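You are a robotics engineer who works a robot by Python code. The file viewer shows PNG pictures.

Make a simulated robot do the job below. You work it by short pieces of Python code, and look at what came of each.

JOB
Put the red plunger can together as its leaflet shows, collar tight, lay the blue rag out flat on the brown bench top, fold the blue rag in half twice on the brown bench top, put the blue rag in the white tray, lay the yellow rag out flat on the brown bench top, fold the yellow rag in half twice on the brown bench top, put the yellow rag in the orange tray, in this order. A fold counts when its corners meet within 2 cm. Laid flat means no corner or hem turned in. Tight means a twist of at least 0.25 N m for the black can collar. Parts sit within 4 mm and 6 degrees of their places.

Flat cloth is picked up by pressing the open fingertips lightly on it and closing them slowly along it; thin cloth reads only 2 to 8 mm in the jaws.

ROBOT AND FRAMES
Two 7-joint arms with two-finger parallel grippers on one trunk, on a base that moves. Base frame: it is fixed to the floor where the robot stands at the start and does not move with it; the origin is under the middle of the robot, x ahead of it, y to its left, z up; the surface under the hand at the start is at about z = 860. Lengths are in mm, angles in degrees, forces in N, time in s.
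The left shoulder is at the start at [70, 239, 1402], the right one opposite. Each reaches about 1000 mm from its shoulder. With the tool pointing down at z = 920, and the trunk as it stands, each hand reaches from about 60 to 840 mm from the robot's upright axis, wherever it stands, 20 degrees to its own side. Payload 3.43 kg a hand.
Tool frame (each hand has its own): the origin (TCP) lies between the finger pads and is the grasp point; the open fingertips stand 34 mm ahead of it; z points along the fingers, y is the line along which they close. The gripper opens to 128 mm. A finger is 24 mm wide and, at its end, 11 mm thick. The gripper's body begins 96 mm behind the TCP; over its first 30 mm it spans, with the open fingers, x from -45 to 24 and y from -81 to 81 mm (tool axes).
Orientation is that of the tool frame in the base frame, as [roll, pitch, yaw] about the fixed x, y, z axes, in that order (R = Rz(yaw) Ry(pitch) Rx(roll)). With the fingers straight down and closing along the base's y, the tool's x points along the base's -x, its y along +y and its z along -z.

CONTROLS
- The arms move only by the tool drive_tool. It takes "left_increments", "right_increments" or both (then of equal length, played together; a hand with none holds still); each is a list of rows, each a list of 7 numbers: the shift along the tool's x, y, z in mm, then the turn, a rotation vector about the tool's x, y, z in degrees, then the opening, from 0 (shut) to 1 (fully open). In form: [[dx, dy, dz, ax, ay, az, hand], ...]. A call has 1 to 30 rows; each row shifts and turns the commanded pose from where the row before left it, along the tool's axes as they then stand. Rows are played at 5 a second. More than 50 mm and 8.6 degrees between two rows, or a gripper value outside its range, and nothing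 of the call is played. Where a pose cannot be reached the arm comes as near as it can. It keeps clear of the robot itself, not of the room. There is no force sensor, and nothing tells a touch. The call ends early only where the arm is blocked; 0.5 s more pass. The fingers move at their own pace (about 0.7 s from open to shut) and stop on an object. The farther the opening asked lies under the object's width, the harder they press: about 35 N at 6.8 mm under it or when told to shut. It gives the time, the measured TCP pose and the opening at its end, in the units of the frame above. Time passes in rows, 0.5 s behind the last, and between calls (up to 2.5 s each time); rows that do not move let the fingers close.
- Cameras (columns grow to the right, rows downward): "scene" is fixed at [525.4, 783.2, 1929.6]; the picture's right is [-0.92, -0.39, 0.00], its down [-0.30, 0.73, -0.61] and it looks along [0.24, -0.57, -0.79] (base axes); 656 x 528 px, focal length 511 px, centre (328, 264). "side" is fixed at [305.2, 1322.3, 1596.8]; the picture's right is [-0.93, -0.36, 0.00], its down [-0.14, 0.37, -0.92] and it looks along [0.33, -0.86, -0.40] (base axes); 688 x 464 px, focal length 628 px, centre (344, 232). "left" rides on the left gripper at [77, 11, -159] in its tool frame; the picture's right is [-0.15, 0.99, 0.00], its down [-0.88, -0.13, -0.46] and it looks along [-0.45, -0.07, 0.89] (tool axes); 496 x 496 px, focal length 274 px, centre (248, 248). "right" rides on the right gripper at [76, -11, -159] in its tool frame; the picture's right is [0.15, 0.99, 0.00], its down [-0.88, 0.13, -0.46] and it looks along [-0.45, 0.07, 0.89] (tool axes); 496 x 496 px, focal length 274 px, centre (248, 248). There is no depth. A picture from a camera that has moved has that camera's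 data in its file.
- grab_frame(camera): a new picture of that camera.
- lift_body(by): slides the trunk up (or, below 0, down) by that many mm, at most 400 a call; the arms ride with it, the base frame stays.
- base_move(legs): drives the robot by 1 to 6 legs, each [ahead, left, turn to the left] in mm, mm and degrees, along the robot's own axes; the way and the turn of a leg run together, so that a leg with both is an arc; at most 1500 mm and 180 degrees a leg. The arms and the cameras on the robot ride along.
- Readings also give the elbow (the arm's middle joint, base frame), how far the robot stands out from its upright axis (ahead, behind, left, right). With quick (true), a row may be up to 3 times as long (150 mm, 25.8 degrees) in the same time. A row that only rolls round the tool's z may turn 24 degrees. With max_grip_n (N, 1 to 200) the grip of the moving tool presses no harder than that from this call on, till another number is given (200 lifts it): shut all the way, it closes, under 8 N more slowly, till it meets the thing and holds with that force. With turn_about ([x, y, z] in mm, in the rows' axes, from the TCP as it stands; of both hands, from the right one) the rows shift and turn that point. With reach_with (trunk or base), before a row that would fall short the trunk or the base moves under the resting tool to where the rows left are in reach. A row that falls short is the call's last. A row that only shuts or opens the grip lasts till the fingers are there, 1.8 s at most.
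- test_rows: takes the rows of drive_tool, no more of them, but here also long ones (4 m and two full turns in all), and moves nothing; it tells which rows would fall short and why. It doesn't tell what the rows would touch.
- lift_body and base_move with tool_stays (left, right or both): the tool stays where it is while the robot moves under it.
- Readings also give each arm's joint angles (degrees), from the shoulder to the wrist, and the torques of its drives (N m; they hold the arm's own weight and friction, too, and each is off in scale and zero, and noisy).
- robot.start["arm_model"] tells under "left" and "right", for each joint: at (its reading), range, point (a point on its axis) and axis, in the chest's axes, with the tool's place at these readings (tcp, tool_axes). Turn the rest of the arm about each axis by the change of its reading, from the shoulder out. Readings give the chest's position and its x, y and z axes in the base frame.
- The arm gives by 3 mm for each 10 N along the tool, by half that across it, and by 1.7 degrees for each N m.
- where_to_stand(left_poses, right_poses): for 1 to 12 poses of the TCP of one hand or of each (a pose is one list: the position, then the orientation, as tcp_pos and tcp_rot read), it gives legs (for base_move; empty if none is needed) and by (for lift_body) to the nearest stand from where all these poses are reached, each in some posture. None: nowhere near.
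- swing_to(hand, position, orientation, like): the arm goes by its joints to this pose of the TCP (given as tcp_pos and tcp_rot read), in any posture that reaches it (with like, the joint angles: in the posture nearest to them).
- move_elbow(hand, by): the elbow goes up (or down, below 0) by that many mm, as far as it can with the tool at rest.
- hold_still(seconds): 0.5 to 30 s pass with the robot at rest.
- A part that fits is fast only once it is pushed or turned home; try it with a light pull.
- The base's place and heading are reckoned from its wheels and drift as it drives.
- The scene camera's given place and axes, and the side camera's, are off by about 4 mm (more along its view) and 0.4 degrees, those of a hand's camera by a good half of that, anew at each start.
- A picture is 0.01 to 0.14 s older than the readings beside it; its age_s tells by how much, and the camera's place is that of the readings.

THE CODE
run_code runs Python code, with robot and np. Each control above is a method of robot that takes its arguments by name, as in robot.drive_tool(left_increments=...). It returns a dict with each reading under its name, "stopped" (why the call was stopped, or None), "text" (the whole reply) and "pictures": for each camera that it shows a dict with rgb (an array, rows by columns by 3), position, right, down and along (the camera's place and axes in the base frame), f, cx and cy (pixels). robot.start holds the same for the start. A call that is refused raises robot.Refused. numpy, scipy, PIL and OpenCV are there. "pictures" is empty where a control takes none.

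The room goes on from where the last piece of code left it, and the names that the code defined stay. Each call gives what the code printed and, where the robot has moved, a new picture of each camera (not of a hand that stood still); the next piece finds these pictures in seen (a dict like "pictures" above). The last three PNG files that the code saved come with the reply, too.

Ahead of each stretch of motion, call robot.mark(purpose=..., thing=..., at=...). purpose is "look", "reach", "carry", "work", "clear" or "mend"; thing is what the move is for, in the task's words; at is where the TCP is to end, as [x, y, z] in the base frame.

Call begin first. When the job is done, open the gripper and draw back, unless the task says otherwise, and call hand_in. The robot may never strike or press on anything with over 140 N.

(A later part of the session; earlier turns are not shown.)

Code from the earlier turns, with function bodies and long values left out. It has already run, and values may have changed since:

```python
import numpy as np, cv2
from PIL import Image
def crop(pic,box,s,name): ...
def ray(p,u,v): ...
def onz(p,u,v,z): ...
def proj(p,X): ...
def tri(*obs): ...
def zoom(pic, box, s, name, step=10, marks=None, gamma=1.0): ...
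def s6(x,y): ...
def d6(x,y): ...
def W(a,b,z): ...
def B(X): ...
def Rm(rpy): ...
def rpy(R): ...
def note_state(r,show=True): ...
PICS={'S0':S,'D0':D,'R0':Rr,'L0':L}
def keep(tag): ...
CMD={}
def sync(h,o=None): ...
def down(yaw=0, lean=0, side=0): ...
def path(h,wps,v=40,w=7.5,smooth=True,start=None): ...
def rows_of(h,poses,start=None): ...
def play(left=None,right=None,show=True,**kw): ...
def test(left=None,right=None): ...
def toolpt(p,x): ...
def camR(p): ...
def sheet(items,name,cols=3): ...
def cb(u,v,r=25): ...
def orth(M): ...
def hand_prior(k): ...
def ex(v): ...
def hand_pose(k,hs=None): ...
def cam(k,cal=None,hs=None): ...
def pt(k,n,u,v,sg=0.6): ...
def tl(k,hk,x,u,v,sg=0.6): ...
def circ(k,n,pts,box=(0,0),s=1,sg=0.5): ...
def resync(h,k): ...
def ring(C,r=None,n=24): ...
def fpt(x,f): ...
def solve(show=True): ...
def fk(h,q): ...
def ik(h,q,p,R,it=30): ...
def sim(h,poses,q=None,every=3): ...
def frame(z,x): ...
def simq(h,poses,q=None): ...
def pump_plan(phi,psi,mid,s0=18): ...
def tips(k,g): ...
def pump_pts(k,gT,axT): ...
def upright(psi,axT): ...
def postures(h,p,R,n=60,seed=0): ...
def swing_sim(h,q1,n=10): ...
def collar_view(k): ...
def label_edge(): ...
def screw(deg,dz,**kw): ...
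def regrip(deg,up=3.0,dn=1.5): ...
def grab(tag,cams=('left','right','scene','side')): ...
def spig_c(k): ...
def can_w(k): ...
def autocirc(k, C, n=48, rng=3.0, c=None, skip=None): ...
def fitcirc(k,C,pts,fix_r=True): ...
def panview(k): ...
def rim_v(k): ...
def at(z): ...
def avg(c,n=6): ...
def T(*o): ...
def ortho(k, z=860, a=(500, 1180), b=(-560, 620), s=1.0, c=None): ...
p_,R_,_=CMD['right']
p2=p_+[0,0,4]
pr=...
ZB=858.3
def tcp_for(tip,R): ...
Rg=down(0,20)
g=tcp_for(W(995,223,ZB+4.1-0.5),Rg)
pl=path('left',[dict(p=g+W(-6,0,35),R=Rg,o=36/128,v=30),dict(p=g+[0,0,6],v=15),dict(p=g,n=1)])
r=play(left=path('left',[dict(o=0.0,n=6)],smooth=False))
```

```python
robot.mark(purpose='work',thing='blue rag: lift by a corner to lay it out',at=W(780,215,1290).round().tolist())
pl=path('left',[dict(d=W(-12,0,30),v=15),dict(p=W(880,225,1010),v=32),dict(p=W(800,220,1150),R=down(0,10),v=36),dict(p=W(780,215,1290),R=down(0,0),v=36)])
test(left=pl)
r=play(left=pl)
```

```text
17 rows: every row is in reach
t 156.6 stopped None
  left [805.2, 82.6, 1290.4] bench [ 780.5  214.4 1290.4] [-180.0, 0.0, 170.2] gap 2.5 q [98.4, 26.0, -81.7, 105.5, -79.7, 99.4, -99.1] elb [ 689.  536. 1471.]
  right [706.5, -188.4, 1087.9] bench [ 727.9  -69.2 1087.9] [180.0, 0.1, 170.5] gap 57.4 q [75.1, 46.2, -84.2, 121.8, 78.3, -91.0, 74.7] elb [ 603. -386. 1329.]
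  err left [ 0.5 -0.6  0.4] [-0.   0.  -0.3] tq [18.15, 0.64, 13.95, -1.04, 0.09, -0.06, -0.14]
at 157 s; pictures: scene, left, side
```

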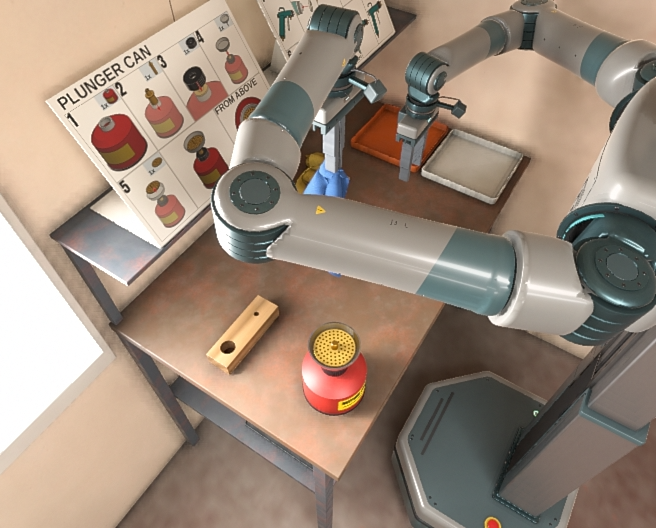

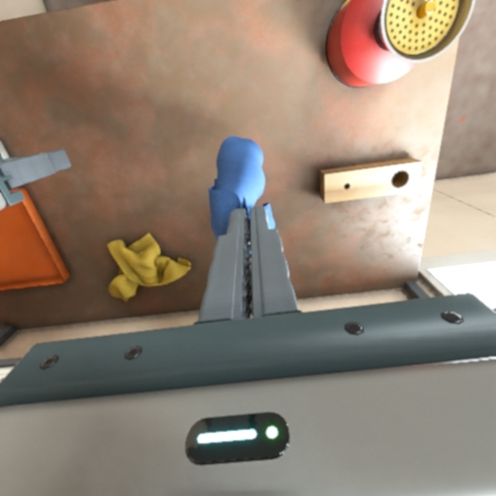

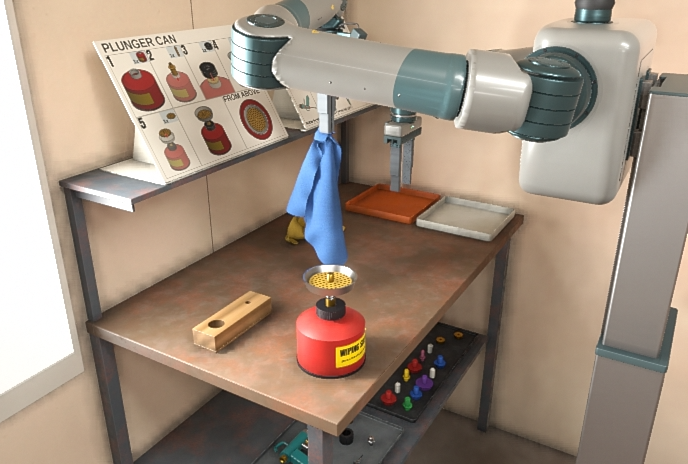

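```python
keep(35);grab(36)
def vline(a,b,zs): return np.array([W(a,b,z) for z in zs])
mk=proj(cam('D36'),vline(780,215,range(860,1261,50)))
im1=zoom(PICS['D35'],(275,120,365,280),6,None,gamma=.8);im2=zoom(PICS['D36'],(275,120,365,280),6,None,marks=mk,gamma=.8)
o=Image.new('RGB',(1080,960));o.paste(im1,(0,0));o.paste(im2,(540,0));o.save('a.png')
sheet([('L36',(195,125,295,245),6),('S36',(285,150,375,285),5)],'b.png',2)
Image.fromarray(PICS['R36']['rgb']).save('c.png')
```

```text
at 161 s; pictures: a.png, b.png, c.png
```

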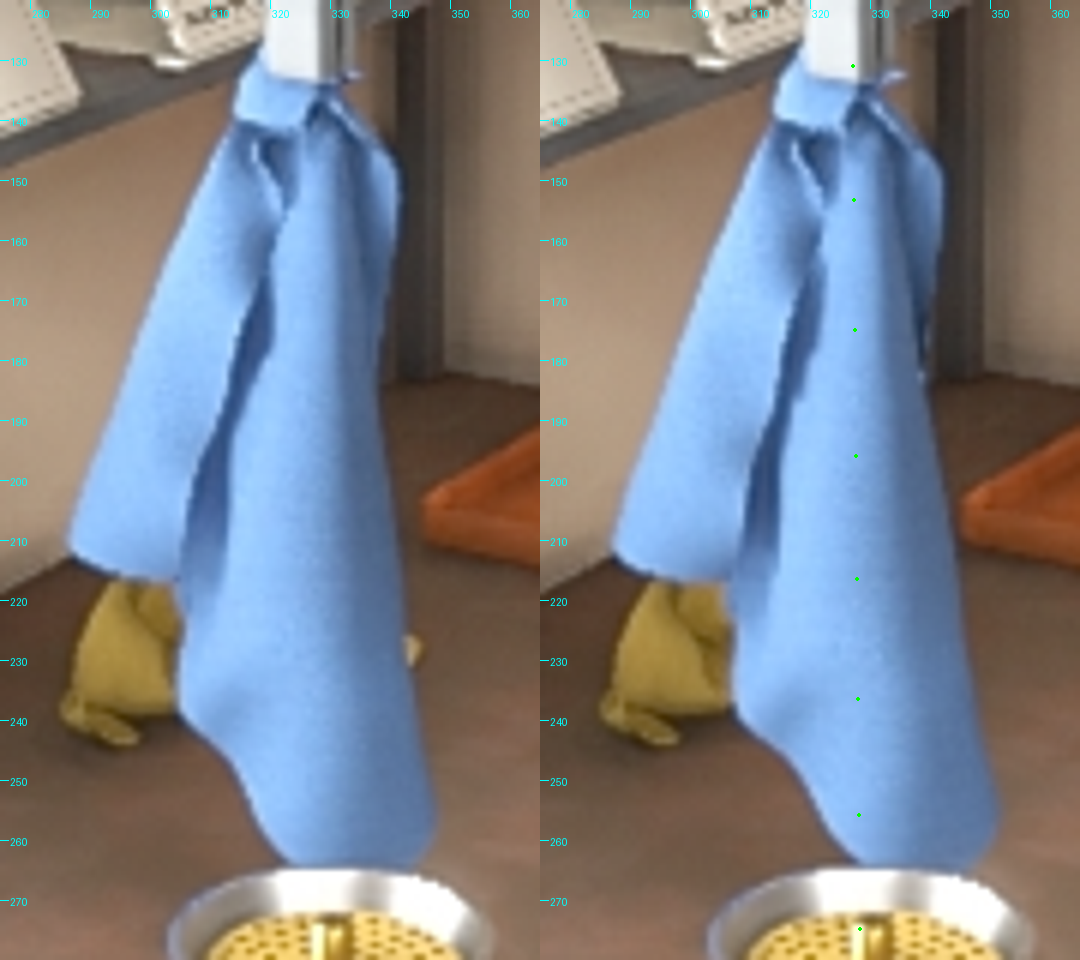

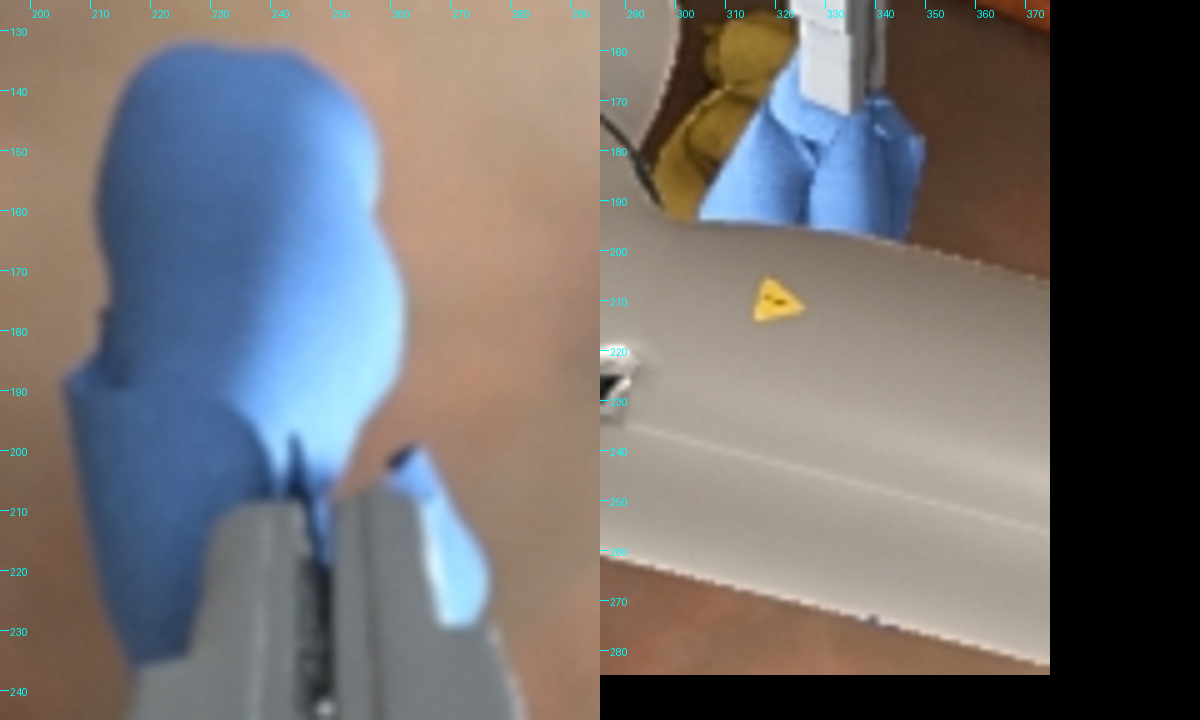

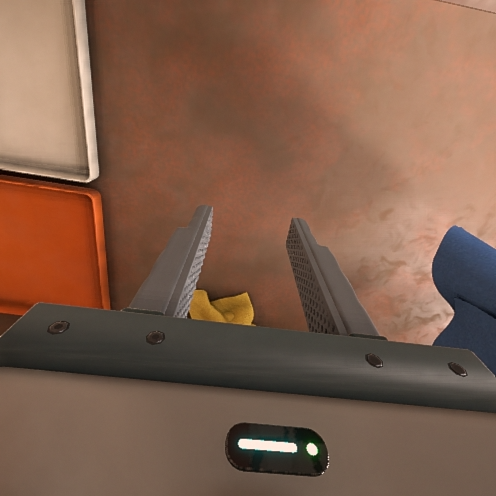

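```python
resync('right','R36')
robot.mark(purpose='reach',thing='blue rag, neighbouring corner',at=W(780,170,1020).round().tolist())
pr=path('right',[dict(p=W(775,50,1035),R=down(90,72),o=.5)],w=8.2)
sim('right',pr,every=4);test(right=pr+path('right',[dict(p=W(780,190,1000))],start=pr[-1]))
```

```text
0 tcp [ 729.  -65. 1086.] q [ 74.  46. -84. 122.  77. -89.  72.] elb [ 602. -390. 1322.] wr [ 721.  -74. 1322.] e 0.0
4 tcp [ 743.  -31. 1071.] q [ 67.  53. -82. 126.  66. -65.  48.] elb [ 554. -426. 1298.] wr [ 689. -116. 1285.] e 0.0
8 tcp [ 756.    3. 1056.] q [ 61.  57. -84. 120.  74. -36.  10.] elb [ 523. -442. 1278.] wr [ 697. -158. 1218.] e 0.1
12 tcp [ 770.   37. 1041.] q [ 44.  50. -67. 103. 118. -37. -63.] elb [ 509. -409. 1197.] wr [ 747. -177. 1138.] e 0.0
14 tcp [ 775.   50. 1035.] q [ 39.  44. -59.  95. 126. -48. -81.] elb [ 511. -380. 1160.] wr [ 775. -174. 1108.] e 0.0
20 rows: every row is in reach
at 161 s; pictures: scene, side
```

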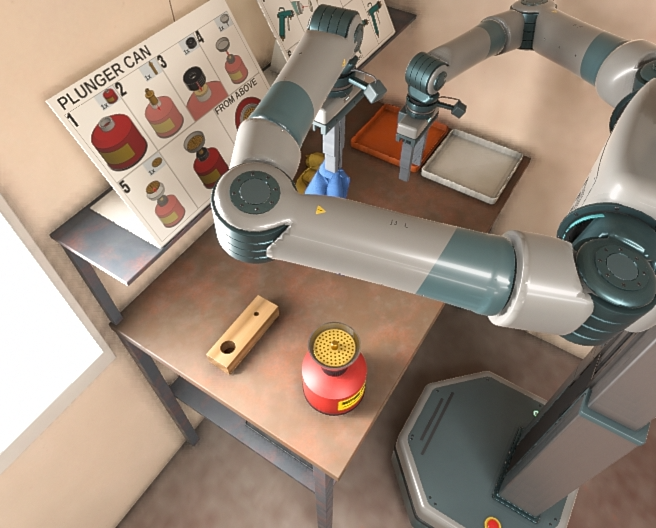

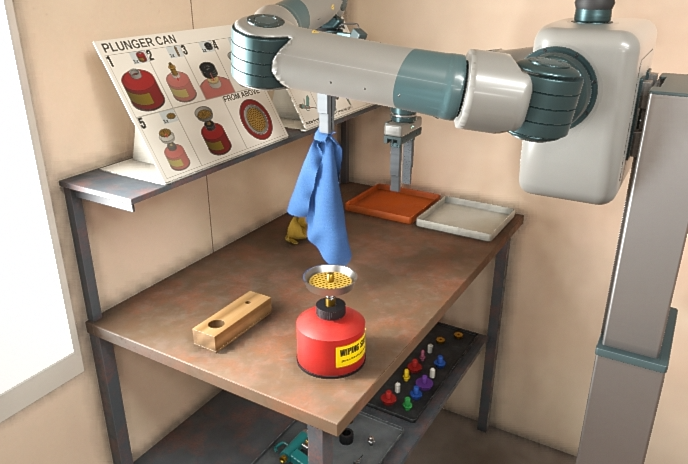

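```python
r=play(right=pr)
grab(37)
def flip(k,box=None,s=2,gamma=.7,marks=None):
    im=zoom(PICS[k],box or (0,0,496,340),s,None,step=20,gamma=gamma,marks=marks);return im
flip('R37',(130,60,400,340),3.5).save('a.png')
```

```text
t 165.6 stopped None
  left [805.2, 82.5, 1290.5] bench [ 780.5  214.3 1290.5] [-180.0, 0.1, 170.2] gap 2.5 q [98.5, 26.0, -81.6, 105.4, -79.7, 99.5, -99.2] elb [ 689.  536. 1471.]
  right [774.2, -76.8, 1035.5] bench [ 776.3   52.  1035.5] [179.5, 72.2, -100.1] gap 64.1 q [40.9, 45.4, -63.0, 95.9, 128.6, -45.7, -82.7] elb [ 515. -383. 1172.]
  err right [1.3 2.  0.5] [ 0.2   0.15 -0.12] tq [20.52, 12.14, 8.85, 4.71, 0.48, 0.45, 0.09]
at 166 s; pictures: scene, right, side, a.png
```

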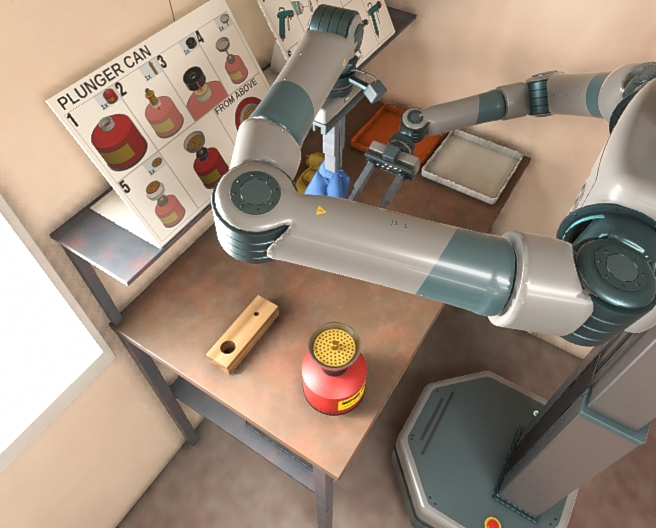

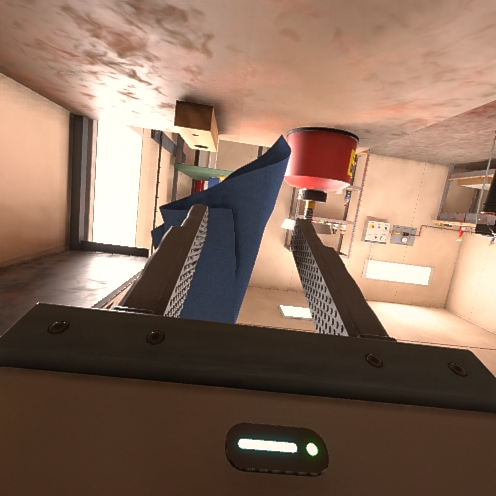

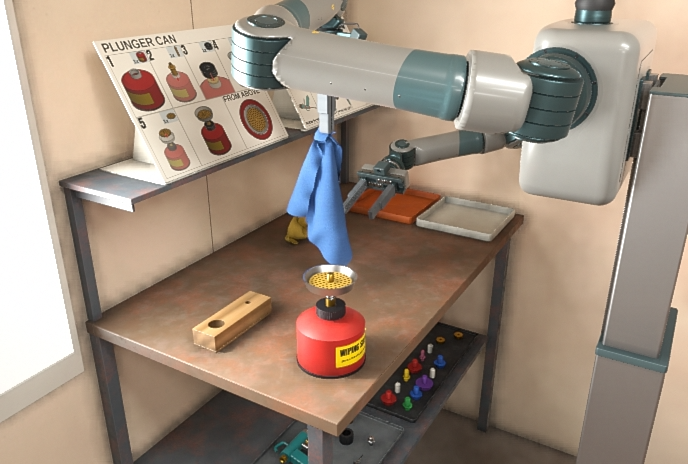

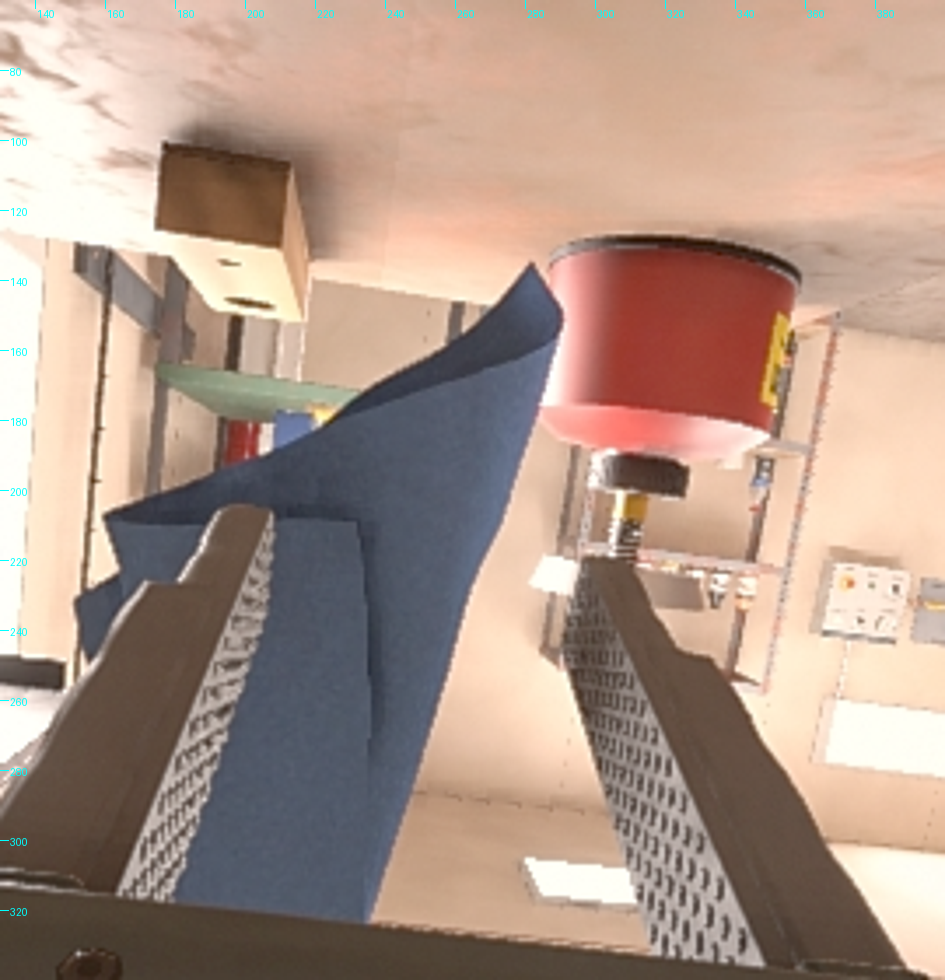

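```python
def epi(k1,uv,k2,ds):
    o,d=ray(cam(k1),*uv);X=o+np.outer(ds,d);return X,proj(cam(k2),X)
X,uv=epi('R37',(232,208.5),'L37',np.arange(250,341,10));print([B(x).round().tolist() for x in X])
im1=zoom(PICS['L37'],(190,130,280,240),7,None,marks=uv,gamma=.7)
im2=zoom(PICS['R36'],(420,215,496,370),5,None,marks=proj(cam('R36'),X),gamma=.5)
o=Image.new('RGB',(1020,780));o.paste(im1,(0,0));o.paste(im2,(635,0));o.save('a.png')
print('bottom',T(('R37',282,135),('S37',339,274.5)), 'lobe',T(('R37',152,229),('D37',287,211)))
grab(38,('right','side','left'));print([np.abs(PICS[c+'38']['rgb'].astype(int)-PICS[c+'37']['rgb']).mean() for c in 'RDL'])
```

```text
[[792.0, 128.0, 1014.0], [792.0, 138.0, 1014.0], [793.0, 148.0, 1015.0], [793.0, 158.0, 1015.0], [793.0, 168.0, 1015.0], [793.0, 178.0, 1015.0], [793.0, 188.0, 1016.0], [793.0, 198.0, 1016.0], [793.0, 208.0, 1016.0], [794.0, 218.0, 1016.0]]
bottom (array([753.6, 216.1, 925.4]), [7.3, 7.3]) lobe (array([ 888.5,  222.6, 1054.9]), [0.1, 0.1])
[np.float64(7.513278269164065), np.float64(0.8168625534616413), np.float64(10.02600372875477)]
at 166 s; pictures: a.png
```

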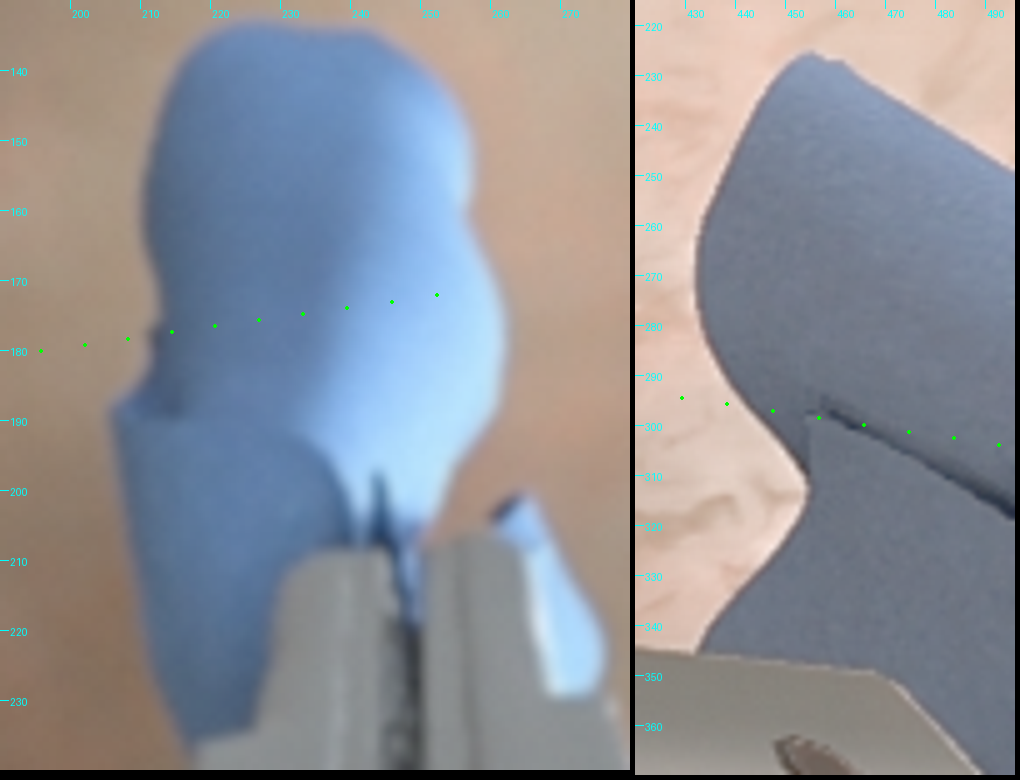

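```python
PICS['D39']=avg('side',8)
zoom(PICS['D39'],(278,120,362,270),7,'a.png',gamma=1.3)
o_,d_=ray(cam('D39'),306.5,216.5)
for s in range(1200,1420,20):
    X=o_+s*d_;print(B(X).round(),round(np.linalg.norm(X-W(790,220,1252))),proj(cam('L38'),X).round(),proj(cam('R38'),X).round(),proj(cam('S37'),X).round())
zoom(PICS['R38'],(140,120,300,330),5,'b.png',gamma=.55)
```

```text
[ 698.  429. 1152.] 250 [470.  60.] [271. 278.] [311. 295.]
[ 708.  414. 1144.] 236 [445.  77.] [268. 276.] [311. 289.]
[ 718.  398. 1137.] 224 [422.  92.] [264. 273.] [311. 284.]
[ 728.  383. 1129.] 213 [402. 107.] [260. 271.] [311. 278.]
[ 738.  367. 1122.] 203 [382. 120.] [256. 268.] [311. 273.]
[ 748.  352. 1114.] 195 [365. 132.] [251. 266.] [311. 267.]
[ 759.  336. 1107.] 189 [349. 143.] [246. 263.] [311. 262.]
[ 769.  321. 1099.] 184 [334. 153.] [241. 260.] [311. 258.]
[ 779.  305. 1092.] 182 [320. 162.] [236. 256.] [311. 253.]
[ 789.  290. 1084.] 182 [307. 171.] [230. 253.] [311. 248.]
[ 800.  274. 1077.] 184 [295. 180.] [223. 249.] [311. 244.]
at 166 s; pictures: a.png, b.png
```

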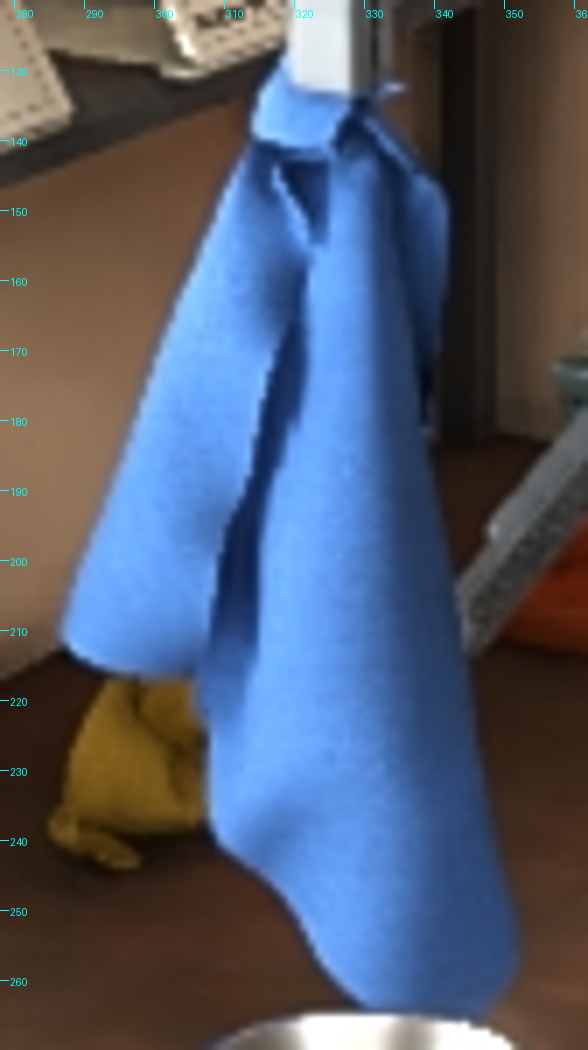

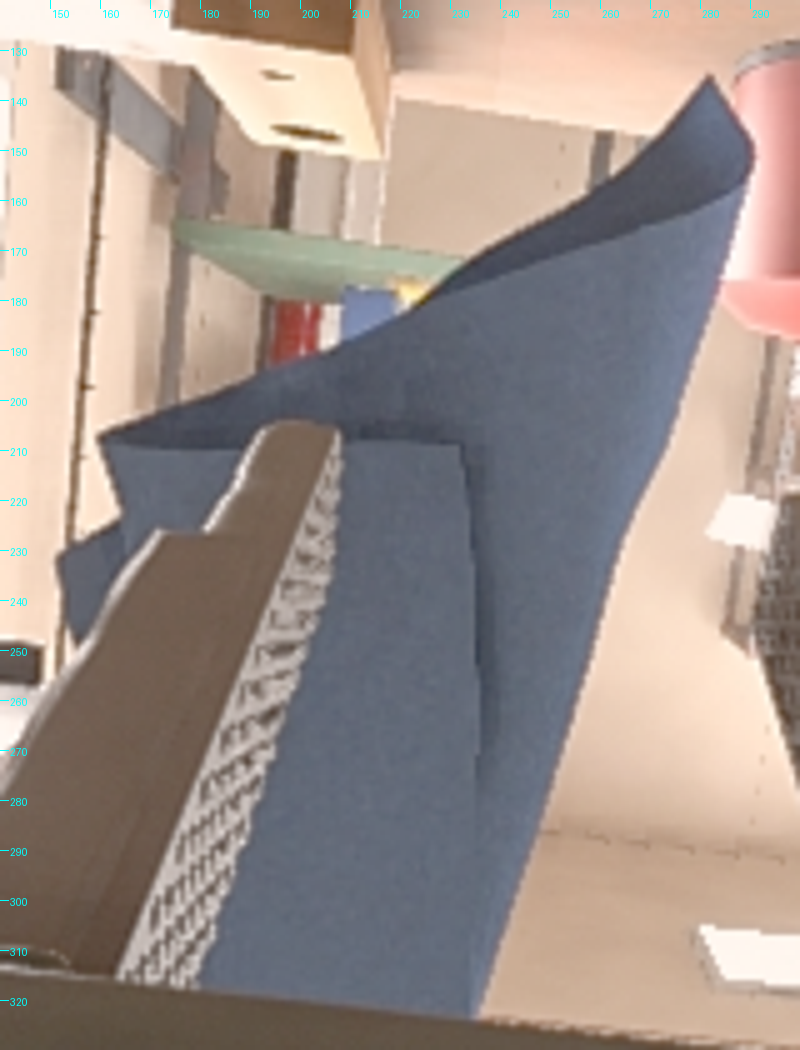

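```python
robot.mark(purpose='work',thing='blue rag: turn its free corner toward the right hand',at=W(800,215,1290).round().tolist())
pl=path('left',[dict(p=W(800,215,1290),R=down(120),w=8)])
r=play(left=pl)
r=note_state(robot.hold_still(seconds=1.0),False)
grab(40)
im1=zoom(PICS['R40'],(150,110,360,330),3.5,None,step=20,gamma=.55);im2=zoom(PICS['D40'],(275,120,370,280),5,None,gamma=1.1)
o=Image.new('RGB',(1215,800));o.paste(im1,(0,0));o.paste(im2,(738,0));o.save('a.png')
sheet([('L40',(170,110,330,260),4),('S40',(275,150,375,285),4.4)],'b.png',2)
```

```text
t 169.3 stopped None
  left [825.4, 80.9, 1290.0] bench [ 800.7  216.  1290. ] [179.8, 0.1, -69.9] gap 2.1 q [103.6, 25.6, -89.8, 101.4, -76.7, 93.4, 16.2] elb [ 688.  533. 1502.]
  right [774.0, -77.0, 1035.6] bench [ 776.1   51.8 1035.6] [179.6, 72.2, -100.1] gap 64.1 q [40.6, 45.3, -62.9, 95.6, 128.7, -45.7, -83.1] elb [ 515. -383. 1173.]
  err left [0.7 1.  0. ] [-0.01  0.22 -0.4 ] tq [18.48, 0.51, 13.58, -1.5, -0.02, -0.16, -0.03]
at 171 s; pictures: scene, left, side, a.png, b.png
```

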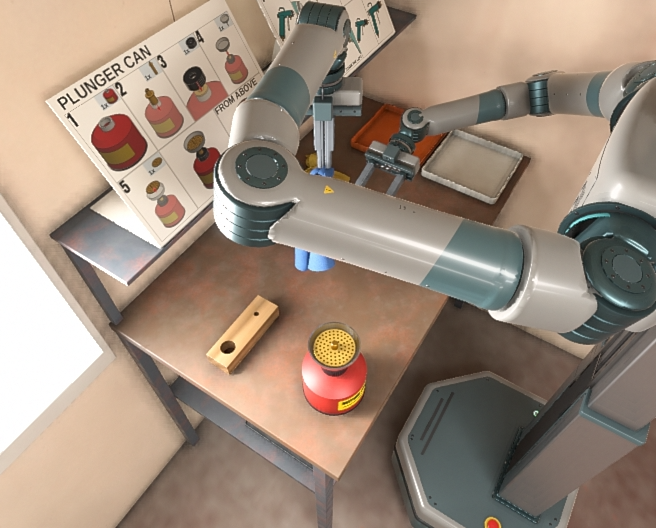

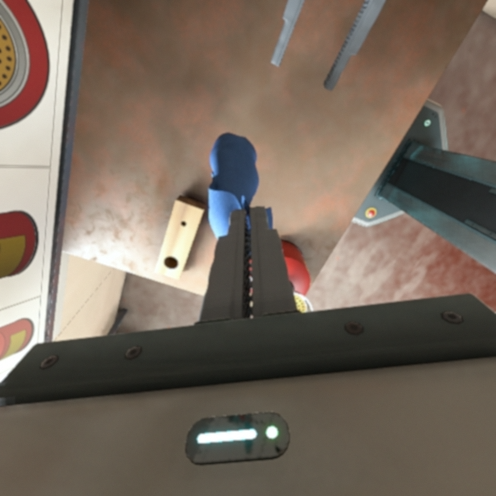

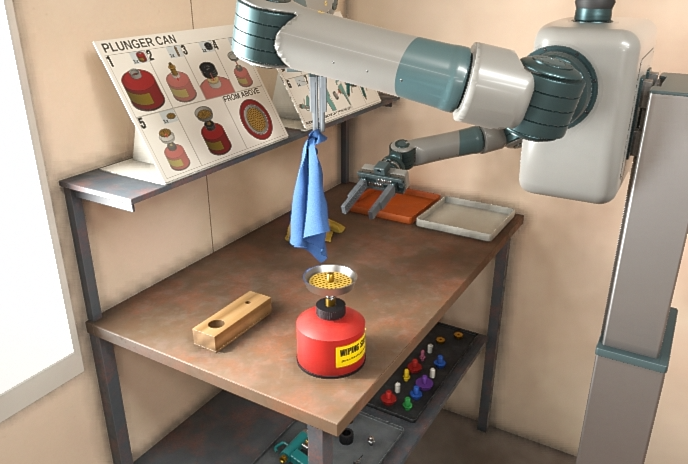

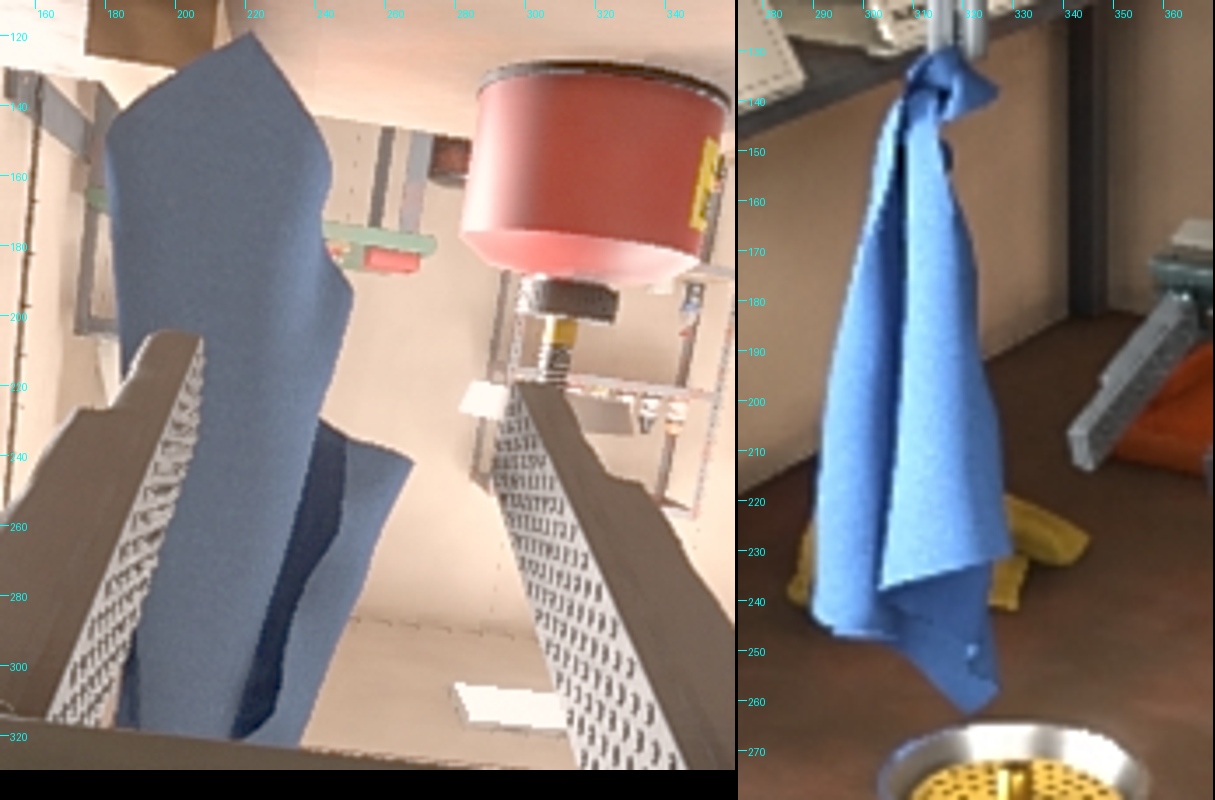

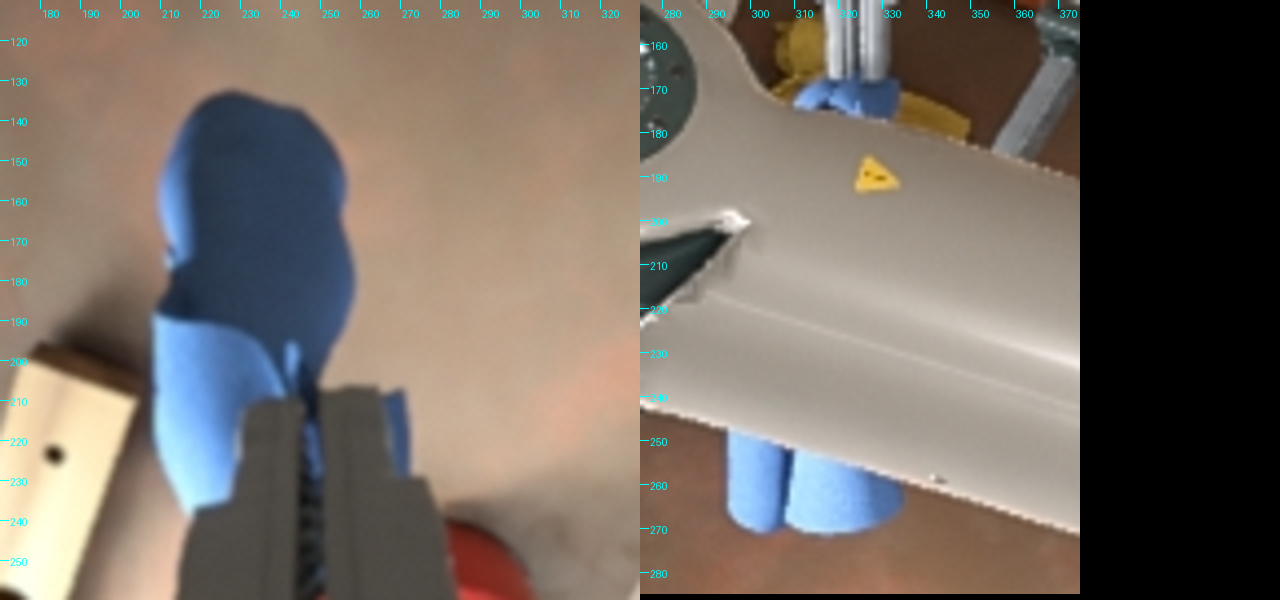

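```python
print('lobe -a end',T(('R40',268,242),('D40',329.5,231),('S40',335,262)))
print('lobe +a end',T(('D40',304.5,237),('S40',308,268)))
print('lobe A',T(('D40',290,245),('S40',295,268)))
print('bottom',T(('R40',222,118.5),('D40',322.5,262.5),('L40',243,137)))
for nm,uv in dict(cornerB=(249.3,236.5),body=(241,229),hem=(247,262),hem2=(233,285),hem3=(229,310)).items():
    o_,d_=ray(cam('R40'),*uv);print(nm,[B(o_+s*d_).round().tolist() for s in(310,340,370,400)])
PICS['R41']=avg('right',6);PICS['R41'].update(tcp=PICS['R40']['tcp'],Rt=PICS['R40']['Rt'])
zoom(PICS['R41'],(205,170,290,325),6.5,'a.png',gamma=.55)
```

```text
lobe -a end (array([ 736.1,  278.6, 1058.6]), [1.1, 1.7, 1.1])
lobe +a end (array([ 781.9,  313. , 1045.9]), [1.2, 1.2])
lobe A (array([ 820.7,  311.3, 1017.1]), [0.1, 0.1])
bottom (array([816.8, 188.7, 922.8]), [1.0, 3.7, 4.4])
cornerB [[770.0, 185.0, 1044.0], [768.0, 215.0, 1047.0], [766.0, 245.0, 1051.0], [764.0, 275.0, 1054.0]]
body [[780.0, 187.0, 1037.0], [779.0, 216.0, 1040.0], [778.0, 246.0, 1042.0], [778.0, 276.0, 1045.0]]
hem [[768.0, 181.0, 1072.0], [766.0, 210.0, 1079.0], [764.0, 239.0, 1085.0], [762.0, 268.0, 1091.0]]
hem2 [[781.0, 174.0, 1099.0], [780.0, 203.0, 1108.0], [779.0, 232.0, 1117.0], [778.0, 260.0, 1126.0]]
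hem3 [[782.0, 165.0, 1125.0], [781.0, 193.0, 1136.0], [780.0, 221.0, 1148.0], [780.0, 248.0, 1159.0]]
at 171 s; pictures: a.png
```

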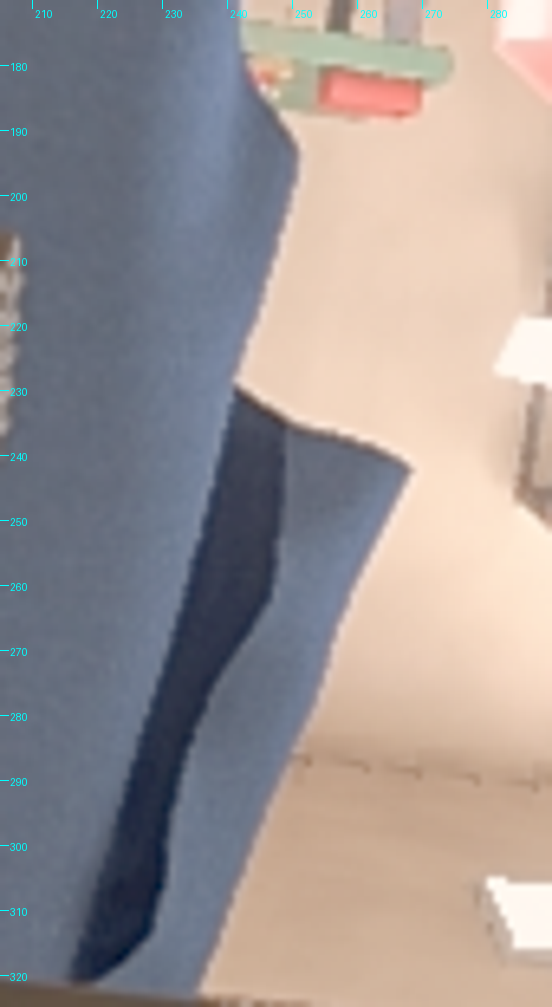

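```python
resync('right','R40')
Rh=down(75,72);nh=W(.966,-.259,0);th=W(.259,.966,0)
Bc=W(765,257,1052.5)
tipc=Bc-17.5*nh+np.array([0,0,13])
robot.mark(purpose='reach',thing='blue rag, neighbouring corner',at=(tipc-8*Rh[:,2]).round().tolist())
pr=path('right',[dict(p=tipc-(34+90)*Rh[:,2],R=Rh,o=48/128,v=30),dict(p=tipc-(34+28)*Rh[:,2],v=22)])
r=play(right=pr);grab(42)
mk=np.array([Bc,W(736,285,1058),W(782,313,1046)])
zoom(PICS['R42'],(190,160,320,330),6,'a.png',gamma=.55,marks=proj(cam('R42'),mk))
sheet([('L42',(190,110,330,260),4),('D42',(280,170,370,270),6)],'b.png',2)
```

```text
t 173.3 stopped None
  left [825.6, 81.1, 1289.7] bench [ 800.9  216.3 1289.7] [179.8, 0.0, -69.5] gap 2.1 q [104.6, 25.5, -90.7, 101.2, -76.0, 92.9, 16.3] elb [ 685.  535. 1505.]
  right [756.2, 81.0, 1084.6] bench [ 732.5  204.7 1084.6] [-179.8, 71.9, -114.1] gap 47.6 q [45.1, 36.7, -74.4, 118.0, 54.5, -22.3, -2.0] elb [ 556. -330. 1154.]
  err right [-0.4  0.1 -0.1] [-0.11 -0.03  0.21] tq [19.99, 5.29, 8.52, 5.58, -0.14, 1.26, 0.01]
at 174 s; pictures: scene, right, side, a.png, b.png
```

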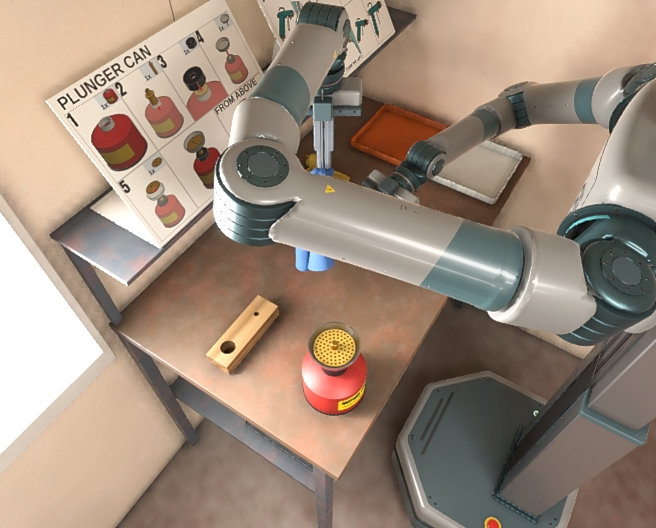

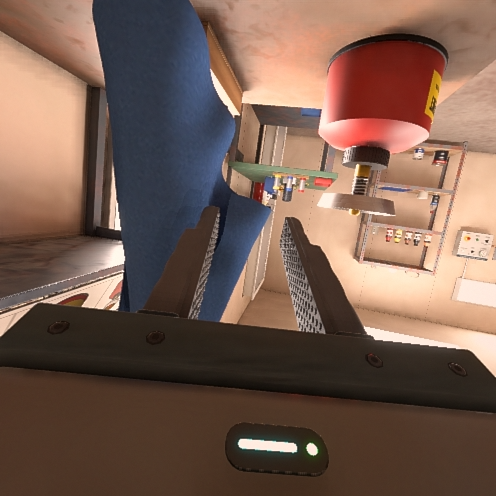

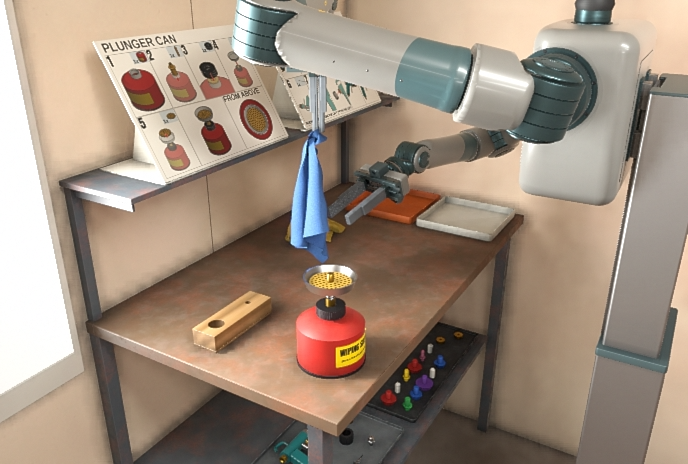

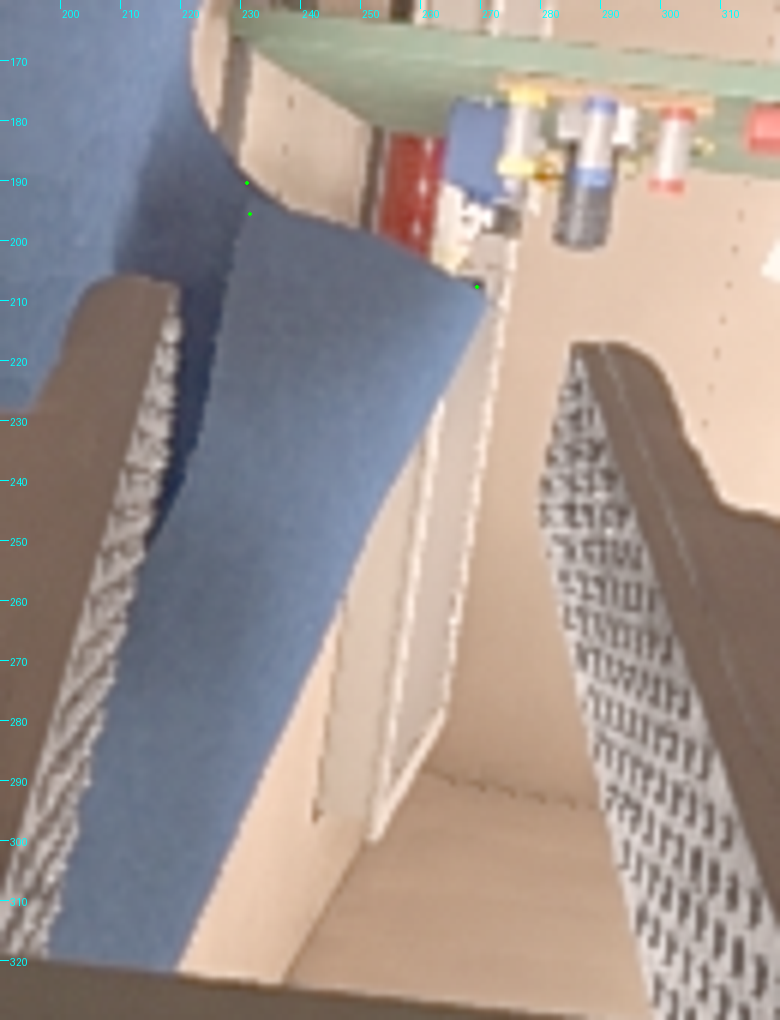

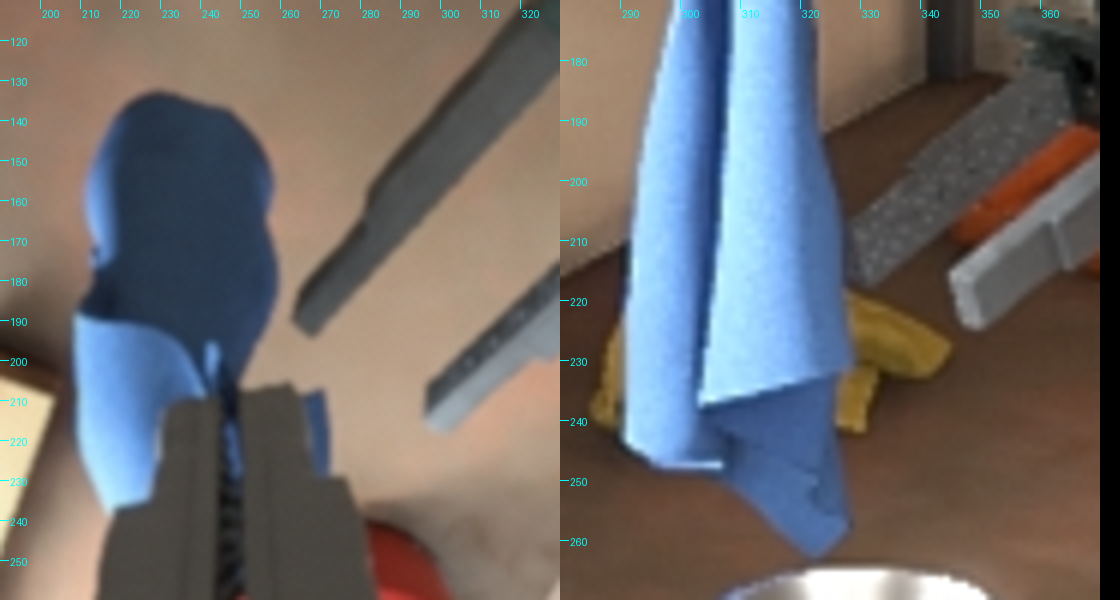

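```python
print(T(('R40',249.3,236.3),('R42',230.5,192.5)))
r=play(right=path('right',[dict(d=Rh[:,2]*56+nh*1.5,v=14)]));grab(43)
zoom(PICS['R43'],(180,150,320,330),5.5,'a.png',gamma=.55)
sheet([('L43',(190,110,330,260),4),('D43',(280,170,370,270),6)],'b.png',2)
```

```text
(array([ 765.3,  252.3, 1050.8]), [0.6, 0.6])
t 175.2 stopped None
  left [826.6, 81.4, 1289.2] bench [ 801.8  216.7 1289.2] [179.8, 0.0, -69.5] gap 2.1 q [104.6, 25.5, -90.7, 101.3, -76.0, 92.9, 16.3] elb [ 685.  535. 1505.]
  right [780.4, 128.7, 1067.9] bench [ 748.5  255.7 1067.9] [-179.8, 71.8, -114.1] gap 47.6 q [44.5, 29.1, -74.3, 111.7, 51.8, -23.5, -1.6] elb [ 571. -284. 1134.]
  err right [0.4 0.1 0.5] [-0.21 -0.01  0.21] tq [20.51, 2.14, 8.27, 5.97, -0.14, 1.37, 0.04]
at 176 s; pictures: scene, right, side, a.png, b.png
```

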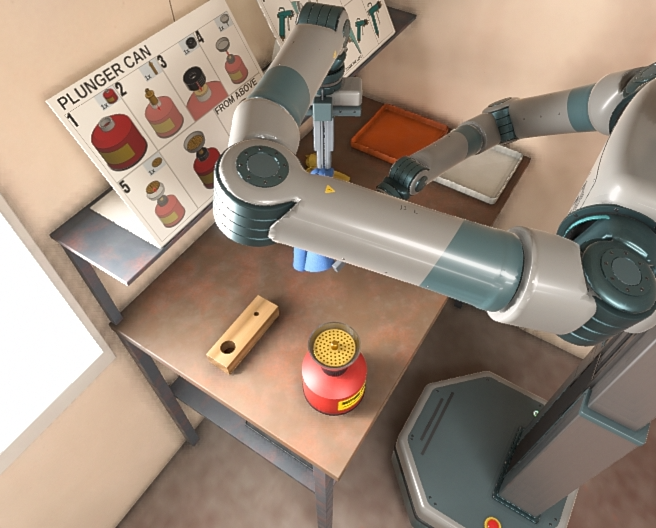

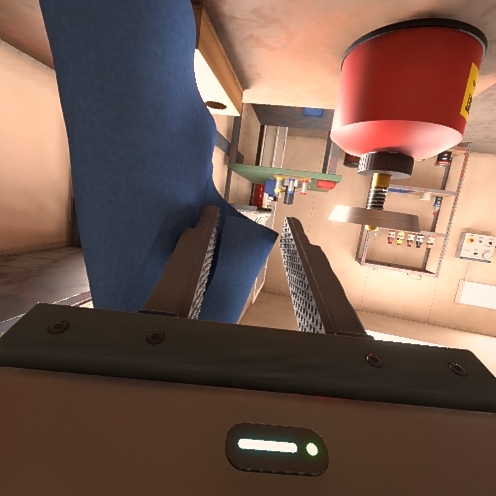

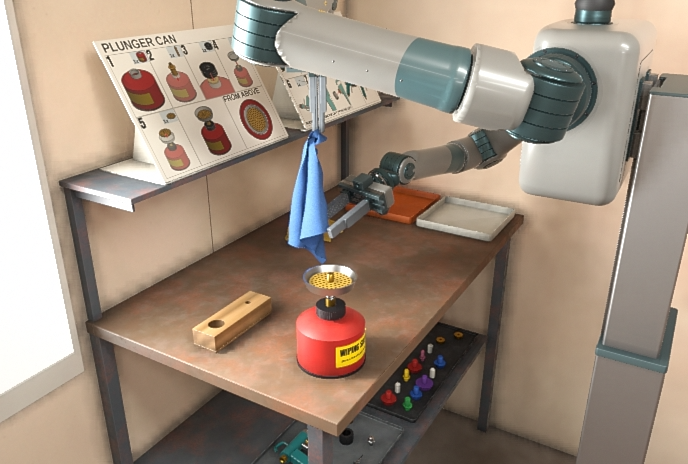

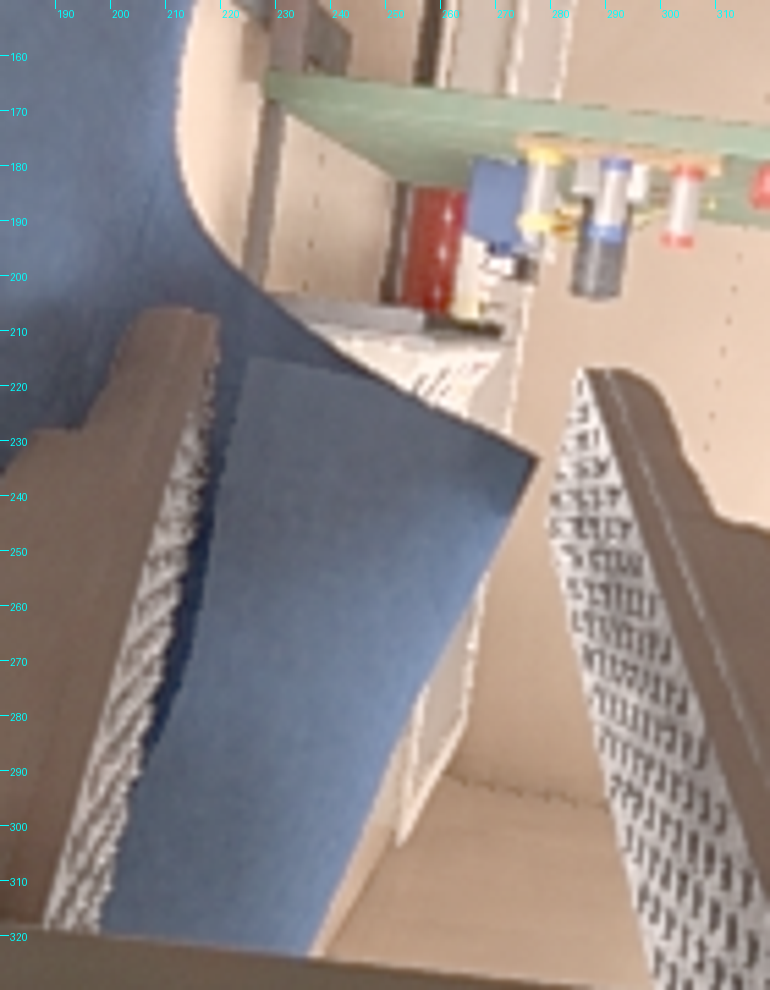

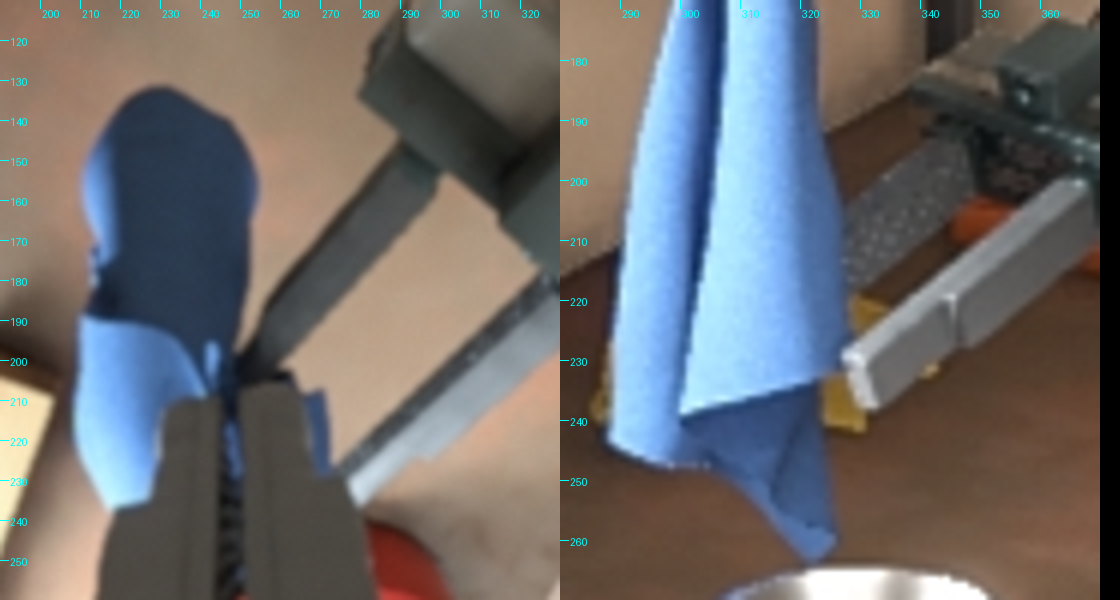

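```python
r=play(right=path('right',[dict(d=Rh[:,2]*5+np.array([0,0,2]),o=0.0,n=4)],smooth=False));grab(44)
zoom(PICS['R44'],(180,150,320,330),5.5,'a.png',gamma=.55)
sheet([('L44',(190,110,330,260),4),('D44',(280,170,370,270),6)],'b.png',2)
```

```text
t 178.1 stopped None
  left [826.5, 81.3, 1289.2] bench [ 801.7  216.6 1289.2] [179.8, 0.0, -69.5] gap 2.1 q [104.6, 25.5, -90.7, 101.3, -76.0, 92.9, 16.3] elb [ 685.  535. 1505.]
  right [782.5, 132.8, 1069.1] bench [ 749.9  260.1 1069.1] [-179.4, 72.3, -113.6] gap 2.3 q [44.3, 28.6, -74.2, 111.2, 51.5, -23.3, -1.8] elb [ 572. -277. 1129.]
  err right [ 0.6 -0.1  1.3] [ 0.24 -0.25  0.33] tq [21.34, 2.21, 7.83, 5.48, -0.06, 1.46, -0.04]
at 178 s; pictures: scene, right, side, a.png, b.png
```

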